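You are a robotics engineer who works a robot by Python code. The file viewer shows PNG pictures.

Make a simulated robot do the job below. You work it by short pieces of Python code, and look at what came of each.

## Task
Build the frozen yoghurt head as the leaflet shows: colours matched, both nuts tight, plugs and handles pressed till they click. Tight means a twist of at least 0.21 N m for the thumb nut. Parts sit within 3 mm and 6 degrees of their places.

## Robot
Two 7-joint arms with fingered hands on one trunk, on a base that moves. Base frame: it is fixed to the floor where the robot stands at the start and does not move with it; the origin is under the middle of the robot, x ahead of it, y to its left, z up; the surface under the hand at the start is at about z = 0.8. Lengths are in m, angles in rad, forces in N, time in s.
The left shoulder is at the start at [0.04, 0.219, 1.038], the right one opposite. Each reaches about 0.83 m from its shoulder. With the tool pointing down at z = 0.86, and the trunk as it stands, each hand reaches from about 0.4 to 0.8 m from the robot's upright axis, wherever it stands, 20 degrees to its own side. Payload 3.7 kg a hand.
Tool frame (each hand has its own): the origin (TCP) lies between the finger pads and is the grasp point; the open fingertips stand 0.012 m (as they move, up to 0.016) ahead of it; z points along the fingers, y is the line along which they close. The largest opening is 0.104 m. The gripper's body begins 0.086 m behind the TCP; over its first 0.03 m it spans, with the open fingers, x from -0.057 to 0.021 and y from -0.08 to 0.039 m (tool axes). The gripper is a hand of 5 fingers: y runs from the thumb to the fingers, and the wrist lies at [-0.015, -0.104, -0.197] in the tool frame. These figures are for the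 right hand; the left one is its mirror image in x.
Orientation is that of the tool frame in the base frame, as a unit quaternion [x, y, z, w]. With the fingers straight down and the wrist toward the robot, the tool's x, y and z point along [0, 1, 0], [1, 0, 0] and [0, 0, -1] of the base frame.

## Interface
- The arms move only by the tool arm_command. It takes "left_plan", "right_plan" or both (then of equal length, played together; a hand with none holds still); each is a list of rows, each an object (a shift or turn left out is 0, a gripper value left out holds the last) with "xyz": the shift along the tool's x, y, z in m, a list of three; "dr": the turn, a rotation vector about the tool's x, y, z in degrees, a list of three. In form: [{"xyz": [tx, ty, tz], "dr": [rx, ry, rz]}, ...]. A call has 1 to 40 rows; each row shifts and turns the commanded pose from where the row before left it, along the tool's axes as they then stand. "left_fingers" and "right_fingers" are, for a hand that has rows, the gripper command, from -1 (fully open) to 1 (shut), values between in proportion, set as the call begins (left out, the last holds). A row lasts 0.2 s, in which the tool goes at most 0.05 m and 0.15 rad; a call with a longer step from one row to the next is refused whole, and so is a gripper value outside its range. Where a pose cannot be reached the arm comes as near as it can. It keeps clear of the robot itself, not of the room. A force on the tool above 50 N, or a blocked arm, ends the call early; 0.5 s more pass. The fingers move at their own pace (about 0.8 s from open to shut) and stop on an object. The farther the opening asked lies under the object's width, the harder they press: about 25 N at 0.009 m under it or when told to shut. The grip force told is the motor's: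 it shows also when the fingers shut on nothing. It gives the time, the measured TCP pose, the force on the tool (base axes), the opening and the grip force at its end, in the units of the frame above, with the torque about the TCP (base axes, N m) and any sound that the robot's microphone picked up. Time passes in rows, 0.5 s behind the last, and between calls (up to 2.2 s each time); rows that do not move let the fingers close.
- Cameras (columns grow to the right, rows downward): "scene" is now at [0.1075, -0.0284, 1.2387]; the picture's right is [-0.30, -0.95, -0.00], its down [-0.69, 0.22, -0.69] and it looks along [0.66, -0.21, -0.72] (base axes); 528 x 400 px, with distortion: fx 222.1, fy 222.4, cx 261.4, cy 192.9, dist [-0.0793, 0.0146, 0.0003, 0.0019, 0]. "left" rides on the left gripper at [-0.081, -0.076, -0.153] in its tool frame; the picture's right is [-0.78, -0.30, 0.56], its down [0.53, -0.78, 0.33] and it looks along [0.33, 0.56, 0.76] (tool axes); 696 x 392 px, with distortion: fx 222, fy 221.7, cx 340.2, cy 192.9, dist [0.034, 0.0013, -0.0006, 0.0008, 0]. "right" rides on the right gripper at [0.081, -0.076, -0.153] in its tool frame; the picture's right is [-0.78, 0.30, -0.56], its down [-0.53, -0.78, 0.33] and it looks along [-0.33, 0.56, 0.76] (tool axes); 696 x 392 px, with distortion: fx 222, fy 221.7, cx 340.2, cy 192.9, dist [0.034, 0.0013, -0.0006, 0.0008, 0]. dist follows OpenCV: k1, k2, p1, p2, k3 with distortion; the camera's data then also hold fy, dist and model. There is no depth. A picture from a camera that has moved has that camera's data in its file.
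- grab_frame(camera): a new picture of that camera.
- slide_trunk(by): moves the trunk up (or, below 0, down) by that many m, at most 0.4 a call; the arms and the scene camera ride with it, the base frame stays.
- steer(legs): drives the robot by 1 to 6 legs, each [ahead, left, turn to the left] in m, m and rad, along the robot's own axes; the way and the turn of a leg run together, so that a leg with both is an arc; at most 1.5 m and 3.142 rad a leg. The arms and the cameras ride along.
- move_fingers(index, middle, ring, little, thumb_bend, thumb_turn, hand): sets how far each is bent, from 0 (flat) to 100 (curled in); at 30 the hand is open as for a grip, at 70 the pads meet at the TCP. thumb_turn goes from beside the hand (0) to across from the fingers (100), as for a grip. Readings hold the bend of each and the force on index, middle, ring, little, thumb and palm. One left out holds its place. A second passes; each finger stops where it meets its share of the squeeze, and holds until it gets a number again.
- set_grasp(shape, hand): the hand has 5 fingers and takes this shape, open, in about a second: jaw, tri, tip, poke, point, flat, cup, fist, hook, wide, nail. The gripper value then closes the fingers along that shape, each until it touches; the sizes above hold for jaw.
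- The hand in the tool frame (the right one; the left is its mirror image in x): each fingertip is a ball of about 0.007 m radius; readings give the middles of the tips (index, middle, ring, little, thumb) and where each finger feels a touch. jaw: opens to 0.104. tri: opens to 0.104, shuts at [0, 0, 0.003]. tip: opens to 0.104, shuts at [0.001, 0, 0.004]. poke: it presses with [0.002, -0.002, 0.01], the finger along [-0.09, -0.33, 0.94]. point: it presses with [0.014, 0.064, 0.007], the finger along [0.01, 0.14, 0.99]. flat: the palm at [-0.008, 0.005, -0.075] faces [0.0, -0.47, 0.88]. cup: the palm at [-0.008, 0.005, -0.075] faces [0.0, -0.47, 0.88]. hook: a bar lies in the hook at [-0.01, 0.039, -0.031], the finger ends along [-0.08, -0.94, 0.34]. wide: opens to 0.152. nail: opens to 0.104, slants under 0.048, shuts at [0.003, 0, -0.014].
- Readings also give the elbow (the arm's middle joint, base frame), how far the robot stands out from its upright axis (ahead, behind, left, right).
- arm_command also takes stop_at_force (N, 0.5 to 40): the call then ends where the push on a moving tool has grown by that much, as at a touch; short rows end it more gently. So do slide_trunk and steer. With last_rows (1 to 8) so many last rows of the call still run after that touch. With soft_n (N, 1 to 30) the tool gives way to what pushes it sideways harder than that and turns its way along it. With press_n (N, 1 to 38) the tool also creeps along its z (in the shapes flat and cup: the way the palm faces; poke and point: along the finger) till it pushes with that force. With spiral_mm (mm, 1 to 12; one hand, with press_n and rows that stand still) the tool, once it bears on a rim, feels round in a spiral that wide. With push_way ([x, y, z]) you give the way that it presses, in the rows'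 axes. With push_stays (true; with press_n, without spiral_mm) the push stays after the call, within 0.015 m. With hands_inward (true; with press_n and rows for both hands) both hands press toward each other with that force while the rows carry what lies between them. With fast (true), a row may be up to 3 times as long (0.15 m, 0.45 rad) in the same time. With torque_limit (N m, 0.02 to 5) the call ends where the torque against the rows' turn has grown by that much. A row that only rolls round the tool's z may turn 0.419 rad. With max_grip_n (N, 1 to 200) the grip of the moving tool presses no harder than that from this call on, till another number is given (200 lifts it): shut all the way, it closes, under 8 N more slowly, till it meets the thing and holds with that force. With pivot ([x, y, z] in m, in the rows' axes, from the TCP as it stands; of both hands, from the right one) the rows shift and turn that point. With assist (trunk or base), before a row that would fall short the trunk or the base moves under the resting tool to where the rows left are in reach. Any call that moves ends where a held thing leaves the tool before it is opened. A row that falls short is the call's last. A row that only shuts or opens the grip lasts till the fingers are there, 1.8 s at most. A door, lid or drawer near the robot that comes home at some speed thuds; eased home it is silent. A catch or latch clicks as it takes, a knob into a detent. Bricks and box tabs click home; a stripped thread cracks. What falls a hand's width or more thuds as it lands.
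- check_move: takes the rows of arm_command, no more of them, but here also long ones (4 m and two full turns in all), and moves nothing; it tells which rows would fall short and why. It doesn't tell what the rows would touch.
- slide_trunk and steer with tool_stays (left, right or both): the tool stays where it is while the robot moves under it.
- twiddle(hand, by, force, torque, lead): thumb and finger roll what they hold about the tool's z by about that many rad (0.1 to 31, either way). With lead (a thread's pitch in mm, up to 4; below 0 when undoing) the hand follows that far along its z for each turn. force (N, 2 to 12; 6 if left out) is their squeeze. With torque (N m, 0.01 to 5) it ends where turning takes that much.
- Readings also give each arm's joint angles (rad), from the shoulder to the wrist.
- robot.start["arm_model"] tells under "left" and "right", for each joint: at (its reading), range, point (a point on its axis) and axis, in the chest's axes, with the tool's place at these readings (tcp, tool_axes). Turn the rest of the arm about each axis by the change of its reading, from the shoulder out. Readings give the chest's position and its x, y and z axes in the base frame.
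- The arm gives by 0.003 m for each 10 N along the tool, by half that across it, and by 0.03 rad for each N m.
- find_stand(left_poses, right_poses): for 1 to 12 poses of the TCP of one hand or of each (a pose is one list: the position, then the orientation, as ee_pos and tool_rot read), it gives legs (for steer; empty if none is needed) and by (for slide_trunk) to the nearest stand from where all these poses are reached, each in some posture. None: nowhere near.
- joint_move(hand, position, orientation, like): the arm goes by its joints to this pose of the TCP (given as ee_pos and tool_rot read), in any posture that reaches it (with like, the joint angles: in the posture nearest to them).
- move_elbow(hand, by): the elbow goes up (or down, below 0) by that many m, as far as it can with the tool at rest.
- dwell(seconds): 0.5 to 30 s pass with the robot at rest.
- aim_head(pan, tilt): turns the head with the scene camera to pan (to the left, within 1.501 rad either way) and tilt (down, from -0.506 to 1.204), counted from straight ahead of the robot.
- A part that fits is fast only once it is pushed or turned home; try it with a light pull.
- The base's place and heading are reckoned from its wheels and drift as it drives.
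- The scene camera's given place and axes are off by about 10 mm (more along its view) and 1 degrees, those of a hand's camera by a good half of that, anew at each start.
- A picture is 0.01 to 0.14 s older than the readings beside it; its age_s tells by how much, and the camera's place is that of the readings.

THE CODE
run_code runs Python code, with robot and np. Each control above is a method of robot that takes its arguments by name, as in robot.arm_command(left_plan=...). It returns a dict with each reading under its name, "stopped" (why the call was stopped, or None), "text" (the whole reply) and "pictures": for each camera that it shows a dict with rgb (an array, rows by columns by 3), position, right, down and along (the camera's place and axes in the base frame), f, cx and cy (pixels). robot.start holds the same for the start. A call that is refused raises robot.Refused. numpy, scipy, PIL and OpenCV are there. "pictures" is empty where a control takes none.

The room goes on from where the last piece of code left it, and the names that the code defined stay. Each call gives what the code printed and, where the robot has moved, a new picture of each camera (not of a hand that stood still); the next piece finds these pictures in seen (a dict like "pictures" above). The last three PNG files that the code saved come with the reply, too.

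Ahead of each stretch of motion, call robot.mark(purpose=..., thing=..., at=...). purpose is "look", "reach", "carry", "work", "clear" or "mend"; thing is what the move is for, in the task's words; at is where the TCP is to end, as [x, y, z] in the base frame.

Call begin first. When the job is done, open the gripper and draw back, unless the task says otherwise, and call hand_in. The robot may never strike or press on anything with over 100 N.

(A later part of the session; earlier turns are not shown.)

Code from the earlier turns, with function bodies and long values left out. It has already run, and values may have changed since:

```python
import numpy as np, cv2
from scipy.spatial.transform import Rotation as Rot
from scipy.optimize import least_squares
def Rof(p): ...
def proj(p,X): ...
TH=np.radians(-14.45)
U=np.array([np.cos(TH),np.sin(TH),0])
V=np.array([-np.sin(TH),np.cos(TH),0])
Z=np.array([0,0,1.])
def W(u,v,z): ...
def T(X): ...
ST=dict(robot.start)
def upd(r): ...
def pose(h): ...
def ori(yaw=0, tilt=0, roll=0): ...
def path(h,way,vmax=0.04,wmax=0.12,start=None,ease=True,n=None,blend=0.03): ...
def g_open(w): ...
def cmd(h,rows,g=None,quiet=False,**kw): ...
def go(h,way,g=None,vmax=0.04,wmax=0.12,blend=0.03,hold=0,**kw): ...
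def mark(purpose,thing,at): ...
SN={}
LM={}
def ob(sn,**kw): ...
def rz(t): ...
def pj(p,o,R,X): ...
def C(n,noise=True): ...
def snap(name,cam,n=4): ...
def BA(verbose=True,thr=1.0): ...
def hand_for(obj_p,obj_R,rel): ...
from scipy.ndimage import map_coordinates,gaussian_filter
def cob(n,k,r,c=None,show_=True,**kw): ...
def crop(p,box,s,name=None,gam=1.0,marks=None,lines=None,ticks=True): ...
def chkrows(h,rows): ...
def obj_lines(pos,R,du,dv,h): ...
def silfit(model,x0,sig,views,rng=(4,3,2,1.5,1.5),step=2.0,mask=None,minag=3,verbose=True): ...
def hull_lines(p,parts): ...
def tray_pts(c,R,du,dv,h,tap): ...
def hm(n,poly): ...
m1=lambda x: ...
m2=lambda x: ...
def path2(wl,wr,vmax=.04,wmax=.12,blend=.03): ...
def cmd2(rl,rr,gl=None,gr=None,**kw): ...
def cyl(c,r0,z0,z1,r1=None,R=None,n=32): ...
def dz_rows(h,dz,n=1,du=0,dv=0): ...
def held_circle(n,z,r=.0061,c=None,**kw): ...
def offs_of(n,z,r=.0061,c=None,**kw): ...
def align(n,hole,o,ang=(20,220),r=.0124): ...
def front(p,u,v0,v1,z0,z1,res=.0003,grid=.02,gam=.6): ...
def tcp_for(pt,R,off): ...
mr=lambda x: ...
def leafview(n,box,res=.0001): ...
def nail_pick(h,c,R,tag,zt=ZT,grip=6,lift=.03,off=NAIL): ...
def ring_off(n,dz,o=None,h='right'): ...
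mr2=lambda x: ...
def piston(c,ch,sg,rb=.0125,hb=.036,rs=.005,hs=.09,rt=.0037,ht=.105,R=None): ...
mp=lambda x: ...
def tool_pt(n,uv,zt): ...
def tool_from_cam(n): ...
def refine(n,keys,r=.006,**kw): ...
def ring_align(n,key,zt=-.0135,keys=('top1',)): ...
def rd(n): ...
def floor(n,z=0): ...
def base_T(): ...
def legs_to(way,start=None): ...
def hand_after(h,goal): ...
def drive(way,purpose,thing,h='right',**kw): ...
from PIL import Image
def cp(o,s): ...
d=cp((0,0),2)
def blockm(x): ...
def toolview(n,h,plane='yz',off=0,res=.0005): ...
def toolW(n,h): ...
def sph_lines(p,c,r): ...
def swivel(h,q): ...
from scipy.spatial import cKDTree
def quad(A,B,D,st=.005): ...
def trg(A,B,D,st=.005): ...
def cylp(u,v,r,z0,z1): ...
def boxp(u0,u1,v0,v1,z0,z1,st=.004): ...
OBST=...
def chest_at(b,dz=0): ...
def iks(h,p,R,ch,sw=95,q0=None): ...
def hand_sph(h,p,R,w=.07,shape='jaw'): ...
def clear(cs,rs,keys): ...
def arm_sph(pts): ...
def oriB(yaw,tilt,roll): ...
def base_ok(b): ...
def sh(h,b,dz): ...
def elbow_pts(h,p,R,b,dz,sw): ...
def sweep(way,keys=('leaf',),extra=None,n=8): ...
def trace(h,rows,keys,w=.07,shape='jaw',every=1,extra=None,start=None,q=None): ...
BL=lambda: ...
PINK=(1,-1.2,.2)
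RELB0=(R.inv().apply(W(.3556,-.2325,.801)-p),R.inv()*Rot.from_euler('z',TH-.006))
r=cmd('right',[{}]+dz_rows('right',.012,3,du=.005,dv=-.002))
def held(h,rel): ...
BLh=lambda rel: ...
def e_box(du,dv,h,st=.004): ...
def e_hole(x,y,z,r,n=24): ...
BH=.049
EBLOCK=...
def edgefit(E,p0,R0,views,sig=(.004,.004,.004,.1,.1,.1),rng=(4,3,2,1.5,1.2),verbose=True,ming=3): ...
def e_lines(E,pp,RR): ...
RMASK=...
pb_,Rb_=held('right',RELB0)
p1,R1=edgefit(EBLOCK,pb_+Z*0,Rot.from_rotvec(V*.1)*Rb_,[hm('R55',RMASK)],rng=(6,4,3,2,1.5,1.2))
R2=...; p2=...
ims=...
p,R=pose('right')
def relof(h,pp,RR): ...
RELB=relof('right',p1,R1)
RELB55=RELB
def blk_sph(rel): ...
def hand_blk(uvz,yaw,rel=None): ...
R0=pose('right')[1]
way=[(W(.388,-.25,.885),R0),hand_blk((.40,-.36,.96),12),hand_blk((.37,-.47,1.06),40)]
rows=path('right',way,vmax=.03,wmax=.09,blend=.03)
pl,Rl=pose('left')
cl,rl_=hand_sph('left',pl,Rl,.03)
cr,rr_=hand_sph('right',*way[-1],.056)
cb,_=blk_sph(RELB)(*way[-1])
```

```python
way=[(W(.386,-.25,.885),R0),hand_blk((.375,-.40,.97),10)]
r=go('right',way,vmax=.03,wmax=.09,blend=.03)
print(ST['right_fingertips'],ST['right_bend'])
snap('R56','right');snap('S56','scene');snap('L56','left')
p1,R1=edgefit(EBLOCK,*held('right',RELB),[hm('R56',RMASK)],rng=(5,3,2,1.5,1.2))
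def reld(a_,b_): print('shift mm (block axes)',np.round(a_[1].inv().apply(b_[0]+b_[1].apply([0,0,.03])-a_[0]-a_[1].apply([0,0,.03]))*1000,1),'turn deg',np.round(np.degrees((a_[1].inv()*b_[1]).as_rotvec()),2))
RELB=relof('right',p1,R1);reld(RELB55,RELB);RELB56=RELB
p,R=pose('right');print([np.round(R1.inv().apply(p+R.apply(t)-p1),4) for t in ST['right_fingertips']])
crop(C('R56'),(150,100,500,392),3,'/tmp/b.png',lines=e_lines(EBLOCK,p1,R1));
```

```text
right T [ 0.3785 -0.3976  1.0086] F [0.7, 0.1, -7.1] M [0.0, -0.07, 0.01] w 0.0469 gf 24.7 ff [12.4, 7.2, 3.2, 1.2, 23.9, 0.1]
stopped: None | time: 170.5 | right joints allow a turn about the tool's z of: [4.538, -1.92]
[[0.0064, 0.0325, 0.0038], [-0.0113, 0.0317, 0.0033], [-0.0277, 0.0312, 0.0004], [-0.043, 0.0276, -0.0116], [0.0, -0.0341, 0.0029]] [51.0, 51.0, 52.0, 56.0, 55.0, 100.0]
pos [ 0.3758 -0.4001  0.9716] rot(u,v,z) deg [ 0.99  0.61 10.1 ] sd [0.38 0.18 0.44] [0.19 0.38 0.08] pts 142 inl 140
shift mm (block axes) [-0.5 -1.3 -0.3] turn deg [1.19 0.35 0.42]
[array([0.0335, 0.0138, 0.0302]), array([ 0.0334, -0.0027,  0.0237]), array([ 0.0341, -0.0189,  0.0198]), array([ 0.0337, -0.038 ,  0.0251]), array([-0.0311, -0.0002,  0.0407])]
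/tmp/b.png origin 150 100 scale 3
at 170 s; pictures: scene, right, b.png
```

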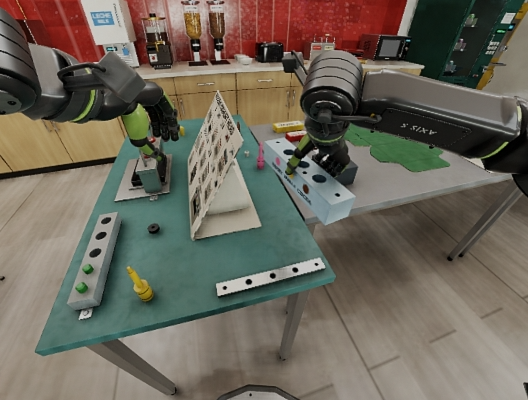

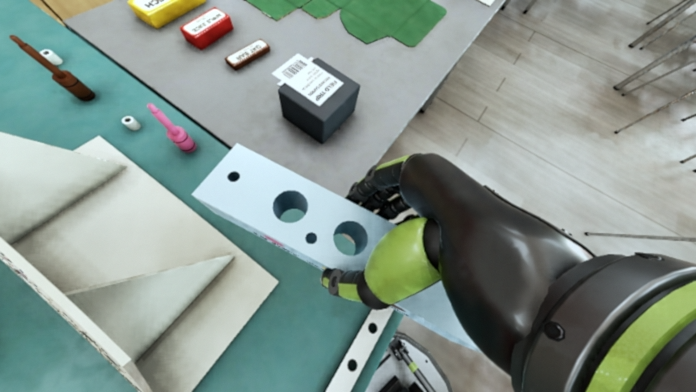

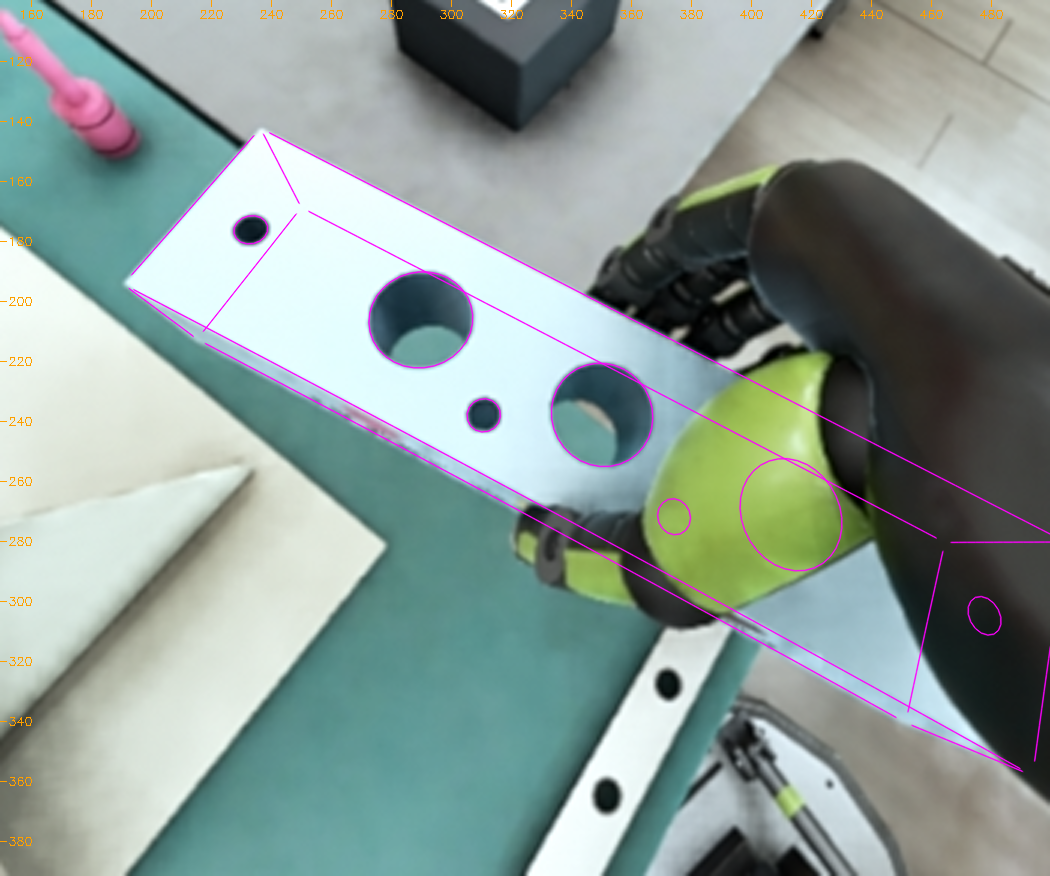

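```python
def inhand(n,E,rel,mask,rng=(4,3,2,1.5,1.2),**kw):
    pt,Rt=tool_from_cam(n)[:2];pp,RR=edgefit(E,pt+Rt.apply(rel[0]),Rt*rel[1],[hm(n,mask)],rng=rng,**kw);return (Rt.inv().apply(pp-pt),Rt.inv()*RR)
print(tool_from_cam('R56'),pose('right')[0])
```

```text
(array([ 0.7054, -0.5377,  1.0086]), Rotation.from_matrix(array([[ 0.0519,  0.9809, -0.1872],
                            [ 0.9064,  0.0324,  0.4211],
                            [ 0.4191, -0.1915, -0.8875]]))) [ 0.7061 -0.5377  1.0086]
at 170 s; pictures: none, as the robot has not moved
```

```python
def RB(a_,l_,z,b=None):
    b=base_T() if b is None else np.array([b[0],b[1],np.radians(b[2])]);return np.r_[b[:2]+rz(b[2])[:2,:2]@np.array([a_,l_]),z]
I55=inhand('R55',EBLOCK,RELB55,RMASK);I56=inhand('R56',EBLOCK,RELB56,RMASK);reld(I55,I56);RELB=I56
hd=np.degrees(base_T()[2])
way=[hand_blk(RB(.45,-.25,1.075),hd-38)]
rows=path('right',way,vmax=.035,wmax=.09);trace('right',rows,['leaf'],w=.056,extra=blk_sph(RELB),every=2);print(chkrows('right',rows))
ex=blk_sph(RELB)(*way[-1]);print(ex[0].min(0),ex[0].max(0))
sweep([(.53,-.82,98),(.68,-.67,119)],extra=ex,n=3)
```

```text
pos [ 0.3557 -0.2336  0.8082] rot(u,v,z) deg [ 0.04  5.56 -0.23] sd [0.35 0.16 0.46] [0.19 0.37 0.07] pts 142 inl 142
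pos [ 0.3757 -0.4002  0.9716] rot(u,v,z) deg [ 0.96  0.63 10.09] sd [0.38 0.18 0.44] [0.19 0.38 0.08] pts 142 inl 140
shift mm (block axes) [-0.1  0.2 -0.3] turn deg [0.95 0.37 0.48]
0 [ 0.39  -0.405  1.016] [ 1.99  0.53 -1.53  1.84 -1.76  1.71 -0.79] e 0.000 {'leaf': (0.075, 60)}
2 [ 0.434 -0.436  1.045] [ 2.13  0.72 -1.59  1.9  -1.65  1.62 -1.01] e 0.000 {'leaf': (0.099, 60)}
4 [ 0.479 -0.466  1.075] [ 2.33  0.88 -1.75  1.89 -1.51  1.51 -1.28] e 0.000 {'leaf': (0.134, 59)}
6 [ 0.523 -0.496  1.105] [ 2.6   0.97 -2.01  1.83 -1.34  1.42 -1.6 ] e 0.000 {'leaf': (0.174, 59)}
7 [ 0.534 -0.504  1.112] [ 2.67  0.99 -2.09  1.8  -1.29  1.4  -1.68] e 0.000 {'leaf': (0.185, 59)}
every row is in reach
right fingertips at the last pose, as now bent (base frame): [[0.853, -0.662, 1.104], [0.858, -0.678, 1.097], [0.864, -0.693, 1.094], [0.87, -0.711, 1.1], [0.795, -0.696, 1.115]]
[ 0.4421 -0.627   1.075 ] [ 0.6257 -0.3871  1.124 ]
[ 0.28 -0.86] 80 True [{'leaf': (0.088, 15)}, {'leaf': (0.135, 13)}, {'leaf': (0.233, 20)}]
[ 0.41 -0.85] 89 True [{'leaf': (0.062, 15)}, {'leaf': (0.182, 13)}, {'leaf': (0.281, 20)}]
[ 0.53 -0.82] 98 True [{'leaf': (0.062, 21)}, {'leaf': (0.229, 13)}, {'leaf': (0.325, 20)}]
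[ 0.59 -0.78] 105 True [{'leaf': (0.056, 21)}, {'leaf': (0.227, 13)}, {'leaf': (0.318, 20)}]
[ 0.64 -0.73] 112 True [{'leaf': (0.051, 21)}, {'leaf': (0.221, 13)}, {'leaf': (0.305, 20)}]
[ 0.68 -0.67] 119 True [{'leaf': (0.047, 21)}, {'leaf': (0.21, 13)}, {'leaf': (0.286, 20)}]
at 170 s; pictures: scene
```

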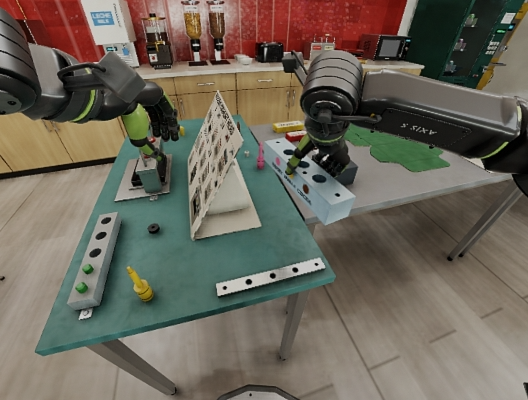

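```python
way=[hand_blk(RB(.45,-.24,1.045),hd-38)]
r=go('right',way,vmax=.035,wmax=.09)
snap('R57','right');I57=inhand('R57',EBLOCK,I56,RMASK);reld(I56,I57);RELB=I57
for n in('R55','R56','R57'):
    g=SN[n]['rgb'].astype(float).mean(-1);o=[]
    for x,y,w in((234,176,8),(311,238,8)):
        s_=g[y-w:y+w+1,x-w:x+w+1];m=np.clip(np.percentile(s_,80)-s_-20,0,None);m=np.minimum(m,np.percentile(m,85));yy,xx=np.mgrid[y-w:y+w+1,x-w:x+w+1];o+=[(xx*m).sum()/m.sum(),(yy*m).sum()/m.sum()]
    print(n,np.round(o,2))
```

```text
right T [ 0.5268 -0.5012  1.0812] F [-0.8, -0.1, -6.1] M [0.01, 0.0, -0.01] w 0.0468 gf 25.4 ff [12.4, 6.8, 3.1, 1.4, 23.8, 0.0]
stopped: None | time: 172.4 | right joints allow a turn about the tool's z of: [1.745, -1.222]
pos [ 0.5267 -0.5034  1.0426] rot(u,v,z) deg [-0.26  0.19 33.54] sd [0.31 0.27 0.43] [0.25 0.33 0.08] pts 143 inl 141
shift mm (block axes) [-0.   0.  -0.2] turn deg [-0.25  0.48  0.24]
R55 [234.47 176.18 310.62 237.56]
R56 [233.24 176.21 310.77 237.77]
R57 [233.21 176.76 310.79 237.73]
at 172 s; pictures: scene, right
```

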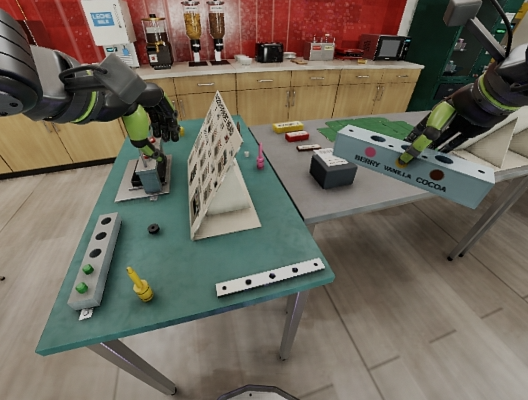

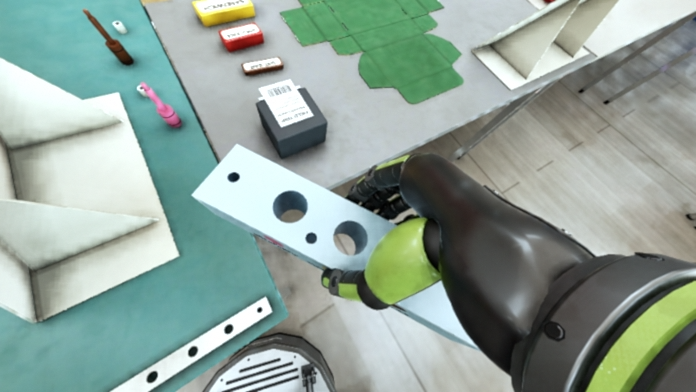

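```python
r=drive([(.53,-.82,98),(.68,-.67,119)],'reach','pink piston',h='left')
snap('R58','right');snap('S58','scene');snap('L58','left')
I58=inhand('R58',EBLOCK,I57,RMASK);reld(I57,I58);RELB=I58
ks=['leafBR','leafTL','spacer2','ptop','btop','spacer','r1','r2','r3','r4','r5','nutR','ytop']
mk=[W(*LM[k]) for k in ks]
for n in['S58','L58','R58']: crop(C(n),(0,0,700,400),2,f'/tmp/v_{n}.png',marks=mk)
```

```text
[[ 0.068 -0.377  0.468]
 [ 0.095 -0.191  0.367]]
left T [ 0.3087 -0.3917  1.101 ] F [0.0, 0.0, 0.1] M [-0.01, 0.03, 0.0] w 0.028 gf 0.0 ff [0.0, 0.0, 0.0, 0.0, 0.0, 0.0]
right T [ 0.654  -0.1564  1.0808] F [0.6, 0.1, -8.2] M [-0.02, 0.02, 0.05] w 0.0454 gf 24.8 ff [12.1, 7.0, 3.2, 1.0, 22.9, 0.0]
stopped: None | time: 176.6
base [ 0.665 -0.67 ] 119.57440943240951 [0.509, 0.408, 0.543, 0.559]
pos [ 0.6548 -0.1597  1.0432] rot(u,v,z) deg [ 0.05  1.16 81.28] sd [0.13 0.4  0.43] [0.37 0.18 0.08] pts 157 inl 151
shift mm (block axes) [-0.2  0.1 -0.3] turn deg [ 0.61  0.5  -0.28]
/tmp/v_S58.png origin 0 0 scale 2
/tmp/v_L58.png origin 0 0 scale 2
/tmp/v_R58.png origin 0 0 scale 2
at 177 s; pictures: scene, right, left, v_S58.png, v_L58.png, v_R58.png
```

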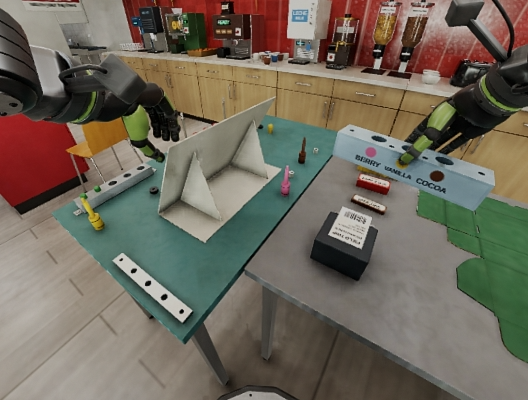

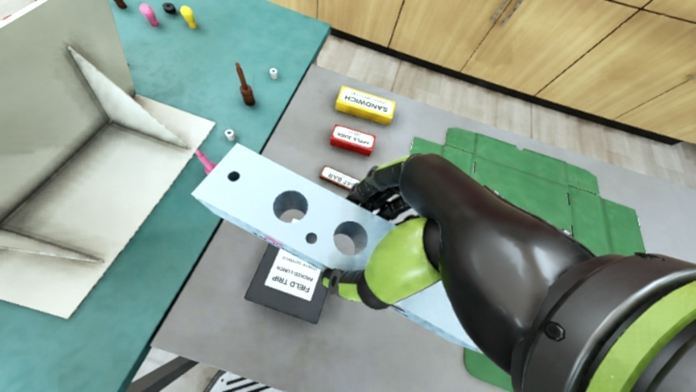

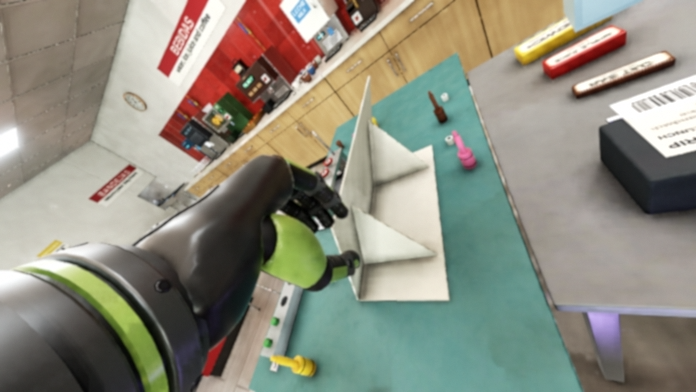

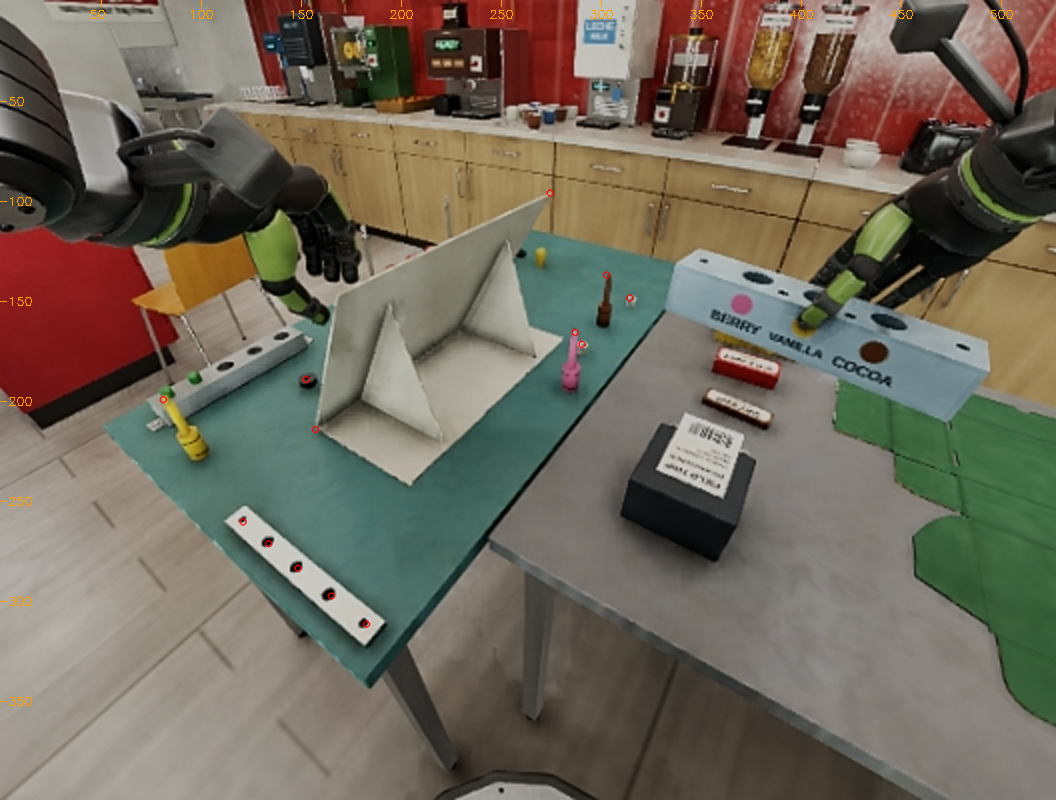

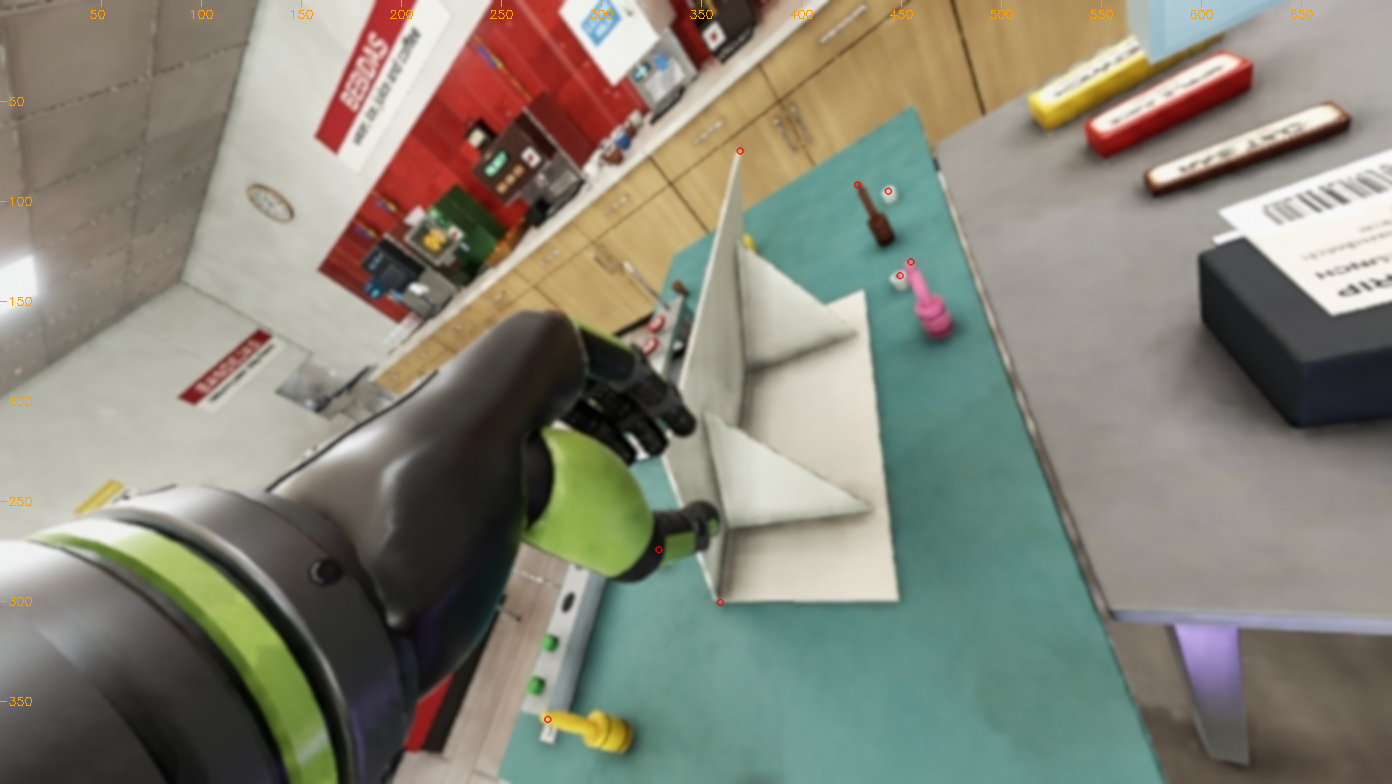

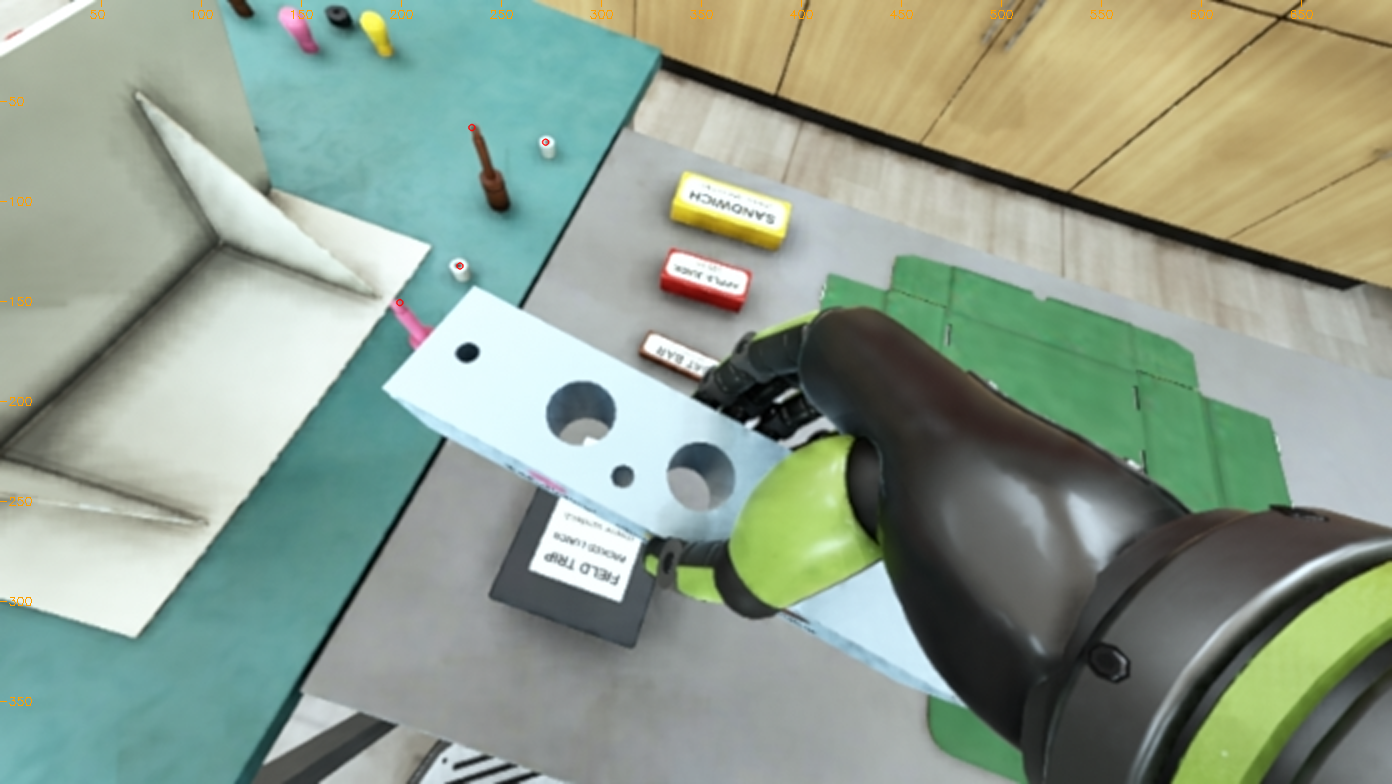

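```python
for k,r_ in(('r1',.0045),('r2',.007),('r3',.007),('r4',.007),('r5',.0045)):
    cob('S58',k,r_,sign=1,band=.004);cob('S51',k,r_,sign=1,band=.004,show_=False)
ob('S58',leafTL=d(550,193),btop=d(610,275),ptop=d(575,333),nutR=d(308,378),leafBR=d(317,428))
ob('L58',leafTL=d(740,151),btop=d(860,186),ptop=d(911,263),spacer=d(888,190),leafBR=d(720,602))
ob('R58',btop=d(475,127),spacer=d(546,142),spacer2=d(459,265),ptop=d(397,304))
BA()
for k in['ptop','btop','spacer','spacer2','r1','r2','r3','r4','r5']: print(k,np.round(LM[k],4))
PIS=dict(rb=.0128,hb=.044,rs=.00575,hs=.092,rt=.0035,ht=.106)
xp=silfit(lambda x:piston(x,PINK,-1,**PIS),[.382,-.058,.801],[.004,.004,.0005],[C('R52'),C('R53'),C('L58'),C('S58'),C('R56')])
Rp=ori(122,10);gP=np.array([xp[0],xp[1],.882])
way=[(W(.37,-.25,1.07),ori(121,14)),(W(gP[0]+.003,gP[1]-.006,.935),Rp)]
rows=path('left',way,blend=.07);OBST['held']=cKDTree(blk_sph(RELB)(*pose('right'))[0])
trace('left',rows+path('left',[(W(*gP),Rp)],start=way[-1]),['leaf','held'],w=.04,shape='tri');print(chkrows('left',rows+path('left',[(W(*gP),Rp)],start=way[-1])))
```

```text
S58 r1 c [ 0.1723 -0.5101  0.8094] r 0.0039 inl 72 d [-3.9  1.6]
S58 r2 c [ 0.2251 -0.5103  0.809 ] r 0.0066 inl 72 d [-3.6  1. ]
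S58 r3 c [ 0.2807 -0.5113  0.8098] r 0.0066 inl 72 d [-2.9 -0.3]
S58 r4 c [ 0.3348 -0.5114  0.8084] r 0.0067 inl 72 d [-4.  -0.8]
S58 r5 c [ 0.3882 -0.5116  0.8091] r 0.0044 inl 72 d [-3.5 -1.2]
rms 0.47346291800476453 it 5
scene [  4.7   4.8 -22.2   4.    3.   -9.9] +- [0.7 0.7 0.7 1.1 1.  0.8]
left [ -0.4  -0.9 -10.7   3.    1.5  -0. ] +- [0.4 0.4 0.6 0.9 0.8 0.7]
right [-4.6 -2.6 -3.3  0.6  0.1 -3.9] +- [0.4 0.4 0.6 0.8 0.7 0.8]
EP [ 0.4473 -0.0515 -0.2764] +- [0.0011 0.001  0.0022]
  res baseFL L14 [-0.4 -1.3]
  res btop R0 [ 1.1 -0.1]
  tip L1 [-0.2  1.2]
  tip R14 [-1.5 -0.2]
  tip R14 [-1.1 -0.4]
  tip L14 [1.3 0.6]
ptop [ 0.3824 -0.058   0.9064]
btop [0.3416 0.1572 0.9059]
spacer [0.358  0.2656 0.8169]
spacer2 [0.3523 0.046  0.8166]
r1 [ 0.1763 -0.5125  0.8102]
r2 [ 0.2288 -0.5121  0.8096]
r3 [ 0.2837 -0.5119  0.8099]
r4 [ 0.3388 -0.5116  0.8092]
r5 [ 0.3917 -0.5114  0.8096]
fit [ 0.3823 -0.0621  0.8042] 
  sd [0.0001 0.0002 0.0002] pts 392 inl 260
0 [ 0.319 -0.374  1.097] [ 2.22  0.96 -1.47  2.21  1.36 -1.44  1.16] e 0.000 {'leaf': (0.042, 18), 'held': (0.268, 16)}
1 [ 0.333 -0.34   1.09 ] [ 2.08  0.81 -1.37  2.12  1.26 -1.54  1.22] e 0.000 {'leaf': (0.046, 18), 'held': (0.237, 16)}
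2 [ 0.347 -0.305  1.082] [ 2.    0.66 -1.34  2.02  1.19 -1.61  1.27] e 0.000 {'leaf': (0.055, 18), 'held': (0.207, 16)}
3 [ 0.359 -0.271  1.071] [ 1.95  0.54 -1.35  1.9   1.12 -1.65  1.29] e 0.000 {'leaf': (0.057, 22), 'held': (0.176, 10)}
4 [ 0.368 -0.238  1.056] [ 1.9   0.44 -1.36  1.79  1.07 -1.65  1.3 ] e 0.000 {'leaf': (0.054, 22), 'held': (0.136, 10)}
5 [ 0.373 -0.206  1.037] [ 1.86  0.36 -1.39  1.68  1.02 -1.6   1.28] e 0.000 {'leaf': (0.051, 22), 'held': (0.099, 10)}
6 [ 0.376 -0.176  1.015] [ 1.82  0.3  -1.43  1.57  0.98 -1.54  1.26] e 0.000 {'leaf': (0.051, 22), 'held': (0.061, 10)}
7 [ 0.379 -0.145  0.992] [ 1.78  0.22 -1.45  1.44  0.94 -1.48  1.24] e 0.000 {'leaf': (0.049, 7), 'held': (0.024, 10)}
8 [ 0.381 -0.114  0.969] [ 1.74  0.14 -1.48  1.29  0.92 -1.41  1.2 ] e 0.000 {'leaf': (0.053, 7), 'held': (-0.002, 10)}
9 [ 0.384 -0.083  0.946] [ 1.7   0.04 -1.5   1.1   0.91 -1.33  1.16] e 0.000 {'leaf': (0.047, 33), 'held': (0.005, 10)}
10 [ 0.385 -0.068  0.935] [ 1.69 -0.01 -1.51  0.99  0.91 -1.28  1.12] e 0.000 {'leaf': (0.047, 33), 'held': (0.002, 10)}
11 [ 0.384 -0.065  0.908] [ 1.64 -0.01 -1.54  0.99  0.88 -1.25  1.15] e 0.000 {'leaf': (0.044, 33), 'held': (-0.001, 10)}
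12 [ 0.382 -0.062  0.882] [ 1.6  -0.02 -1.56  0.98  0.85 -1.21  1.17] e 0.000 {'leaf': (0.044, 33), 'held': (0.006, 10)}
every row is in reach
left fingertips at the last pose, as now bent (base frame): [[0.797, -0.194, 0.881], [0.78, -0.199, 0.881], [0.765, -0.203, 0.885], [0.75, -0.209, 0.897], [0.803, -0.239, 0.874]]
at 177 s; pictures: scene
```

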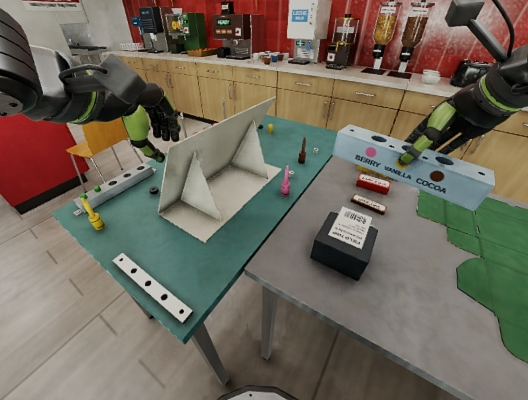

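```python
gP=np.array([.3823,-.059,.882])
wl=[(W(.37,-.25,1.07),ori(121,14)),(W(gP[0]+.001,gP[1]-.002,.928),Rp)]
rl=path('left',wl,blend=.07)
pr,Rr=pose('right');wr=[(pr+U*.07-V*.01,Rr)]
rr=path('right',wr,n=7)+[{}]*(len(rl)-7)
OBST['held']=cKDTree(np.r_[blk_sph(RELB)(*wr[-1])[0]])
trace('left',rl,['leaf','held'],w=.04,shape='tri',every=3);print(chkrows('right',rr).split('\n')[0])
mark('reach','pink piston',W(*gP))
upd(robot.set_grasp(shape='tri',hand='left'))
r=cmd2(rl,rr,g_open(.036),None)
print(ST['left_fingertips'],T(ST['left_elbow']))
snap('R59','right');snap('S59','scene');snap('L59','left')
I59=inhand('R59',EBLOCK,I58,RMASK);reld(I58,I59);RELB=I59
p=C('L59');uv=proj(p,W(gP[0],gP[1],.86));crop(p,(uv[0]-100,uv[1]-90,uv[0]+100,uv[1]+90),5,'/tmp/a.png',lines=hull_lines(p,piston((gP[0],gP[1],.801),PINK,-1,**PIS)));
```

```text
0 [ 0.319 -0.374  1.097] [ 2.21  0.96 -1.47  2.21  1.36 -1.44  1.16] e 0.000 {'leaf': (0.042, 18), 'held': (0.32, 16)}
3 [ 0.36  -0.268  1.07 ] [ 1.94  0.53 -1.35  1.89  1.12 -1.65  1.29] e 0.000 {'leaf': (0.056, 22), 'held': (0.189, 10)}
6 [ 0.376 -0.171  1.011] [ 1.81  0.29 -1.43  1.55  0.97 -1.53  1.26] e 0.000 {'leaf': (0.05, 7), 'held': (0.09, 10)}
9 [ 0.382 -0.077  0.94 ] [ 1.69  0.03 -1.51  1.06  0.91 -1.3   1.14] e 0.000 {'leaf': (0.046, 33), 'held': (0.07, 10)}
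10 [ 0.383 -0.061  0.928] [ 1.67 -0.03 -1.52  0.94  0.91 -1.25  1.11] e 0.000 {'leaf': (0.047, 33), 'held': (0.073, 10)}
every row is in reach
left T [ 0.3824 -0.0621  0.9269] F [0.9, 0.2, 0.2] M [0.0, 0.02, -0.03] w 0.0357 gf 0.1 ff [0.1, 0.0, 0.1, 0.0, 0.0, 0.0]
right T [ 0.7242 -0.1658  1.079 ] F [0.5, 0.4, -7.1] M [0.1, 0.02, 0.03] w 0.0457 gf 25.1 ff [12.0, 6.7, 3.3, 0.9, 22.9, 0.1]
stopped: None | time: 180.8 | left joints allow a turn about the tool's z of: [1.222, -0.698] | right joints allow a turn about the tool's z of: [1.92, -1.047]
[[-0.0079, 0.0254, 0.0038], [0.0087, 0.025, 0.0038], [0.0244, -0.007, -0.0549], [0.0359, -0.008, -0.062], [-0.001, -0.0261, 0.0028]] [ 0.3323 -0.4612  1.1114]
pos [ 0.7255 -0.1672  1.0424] rot(u,v,z) deg [ 0.34  1.22 81.99] sd [0.13 0.4  0.42] [0.38 0.18 0.08] pts 154 inl 150
shift mm (block axes) [ 0.2 -0.  -0.3] turn deg [ 0.25 -0.07  0.12]
/tmp/a.png origin 278 161 scale 5
at 181 s; pictures: scene, right, left, a.png
```

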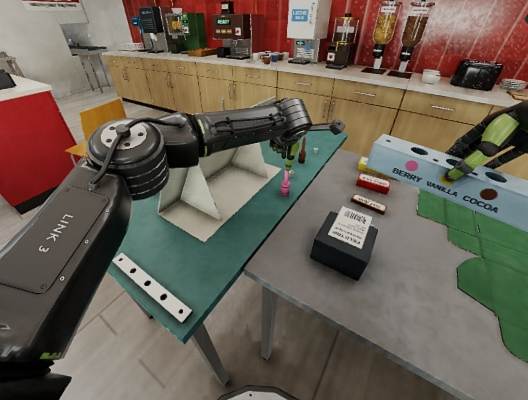

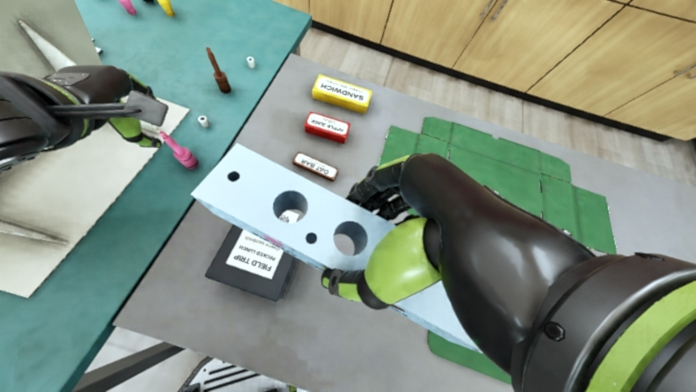

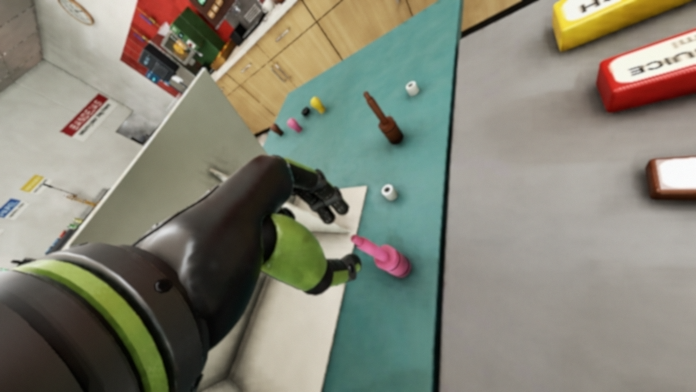

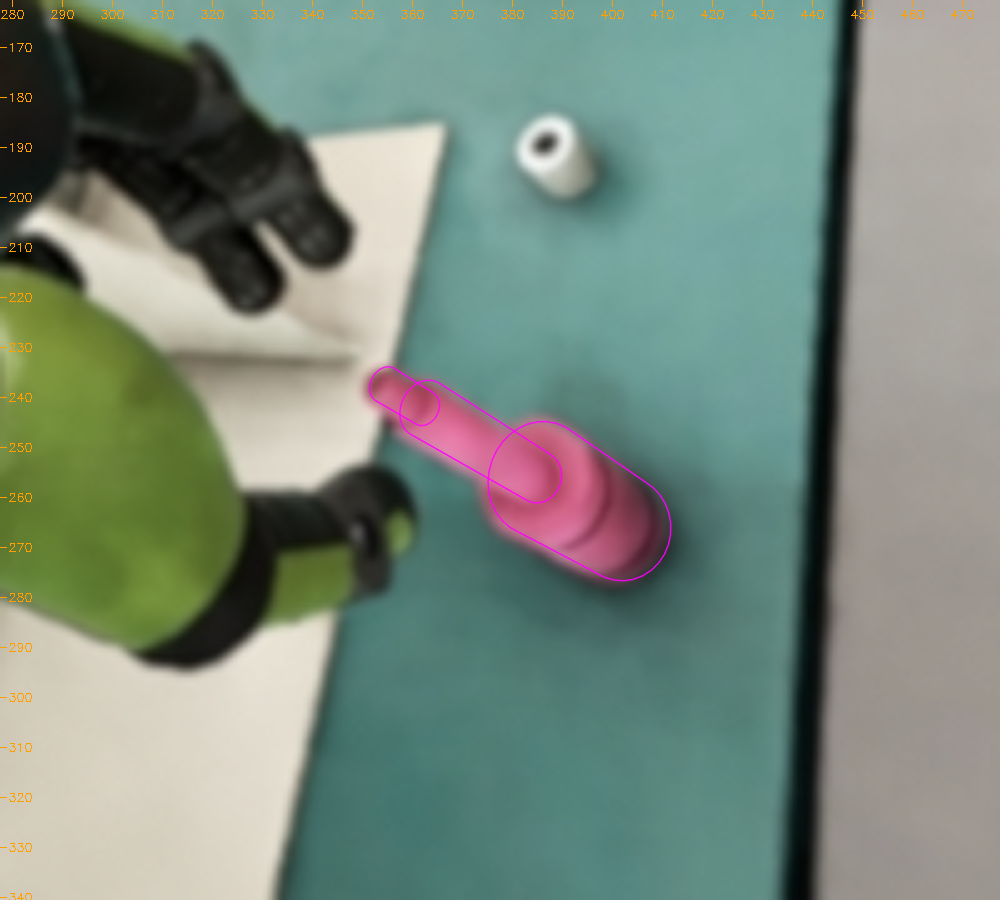

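```python
LTRI=[[(0,260),(130,240),(260,152),(300,160),(350,200),(348,215),(330,226),(325,255),(345,255),(356,252),(363,265),(345,284),(315,296),(262,275),(200,391),(0,391)]]
xp=silfit(lambda x:piston((x[0],x[1],.801),PINK,-1,**PIS),[.3823,-.059],[.004,.004],[hm('L59',LTRI)])
pt,Rt=tool_from_cam('L59');p,R=pose('left');print(T(pt),T(p))
tgt=tcp_for((xp[0],xp[1],.880),Rp,[.0002,.0012,.0035])+(p-pt)
print(T(tgt))
r=go('left',[(tgt+Z*.03,Rp),(tgt,Rp)],vmax=.012,blend=.01,stop_at_force=2.5)
snap('L60','left')
xq=silfit(lambda x:piston((x[0],x[1],.801),PINK,-1,**PIS),xp,[.004,.004],[hm('L60',LTRI)])
pt,Rt=tool_from_cam('L60');print('stem in tool',np.round(Rt.inv().apply(W(xq[0],xq[1],.880)-pt),4))
p=C('L60');crop(p,(280,160,440,310),6,'/tmp/a.png',lines=hull_lines(p,piston((xq[0],xq[1],.801),PINK,-1,**PIS)));
```

```text
fit [ 0.3809 -0.0597] 
  sd [0.0002 0.0001] pts 76 inl 45
[ 0.3808 -0.0634  0.9274] [ 0.3824 -0.0621  0.9269]
[ 0.3836 -0.0598  0.8827]
left T [ 0.3849 -0.0607  0.8816] F [-1.6, 0.2, 0.4] M [0.0, -0.02, 0.01] w 0.0357 gf 0.0 ff [0.0, 0.0, 0.0, 0.1, 0.1, 0.0]
stopped: None | time: 183.2 | left joints allow a turn about the tool's z of: [1.222, -0.698]
fit [ 0.3816 -0.0586] 
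  sd [0.0002 0.0001] pts 70 inl 53
stem in tool [0.0004 0.0023 0.0035]
/tmp/a.png origin 280 160 scale 6
at 183 s; pictures: scene, left, a.png
```

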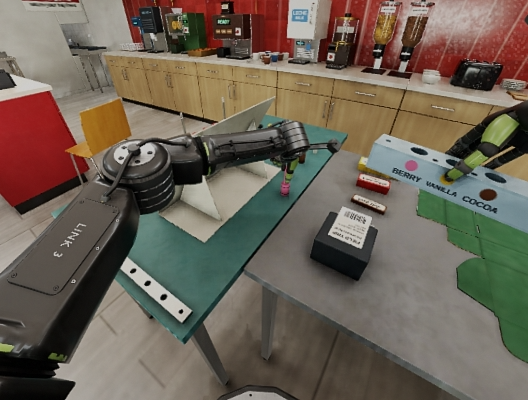

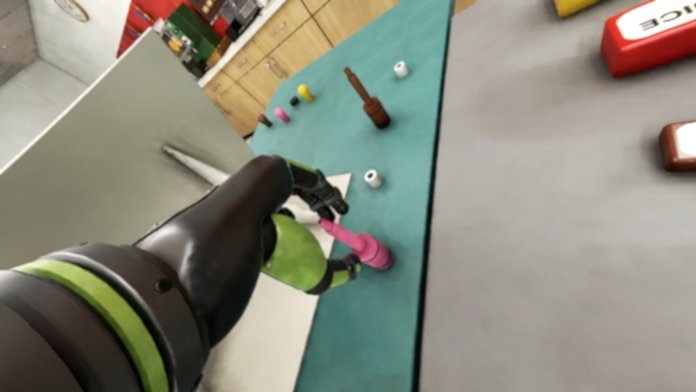

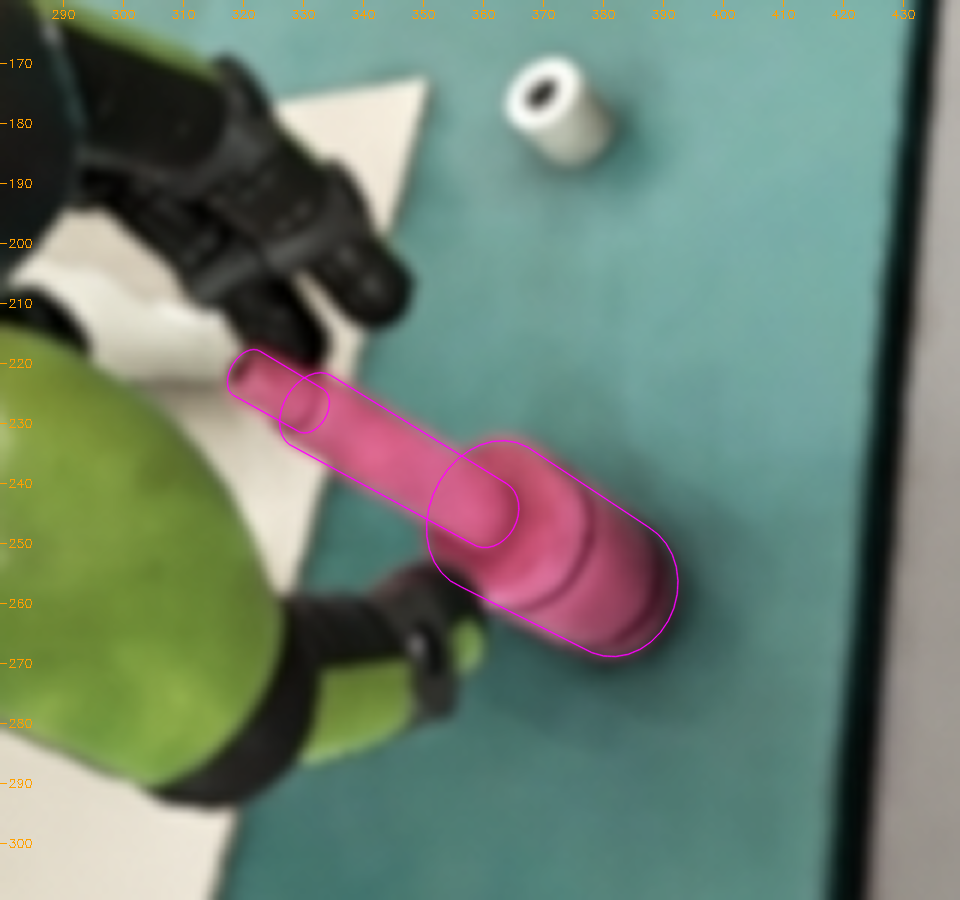

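```python
r=cmd('left',[{}]*2,g=1.0,max_grip_n=10)
print(ST['left_fingertips'],r.get('left_touch'))
snap('L61','left')
p=C('L61');crop(p,(280,160,440,310),6,'/tmp/a.png',lines=hull_lines(p,piston((xq[0],xq[1],.801),PINK,-1,**PIS)));
```

```text
left T [ 0.385  -0.0605  0.8815] F [-1.4, -0.3, 0.7] M [-0.02, -0.02, -0.01] w 0.0031 gf 7.9 ff [2.4, 3.9, 0.0, 0.1, 5.1, 0.0]
stopped: None | time: 185.2 | left joints allow a turn about the tool's z of: [1.222, -0.698]
[[-0.0089, 0.0039, 0.0034], [0.0092, 0.0076, 0.0046], [0.0244, -0.0078, -0.0595], [0.0361, -0.0071, -0.0648], [-0.0012, -0.0105, 0.002]] [[-0.004, 0.002, 0.0036], [0.0064, 0.0041, 0.0038], None, None, [0.0017, -0.0061, 0.0036]]
/tmp/a.png origin 280 160 scale 6
at 185 s; pictures: scene, left, a.png
```

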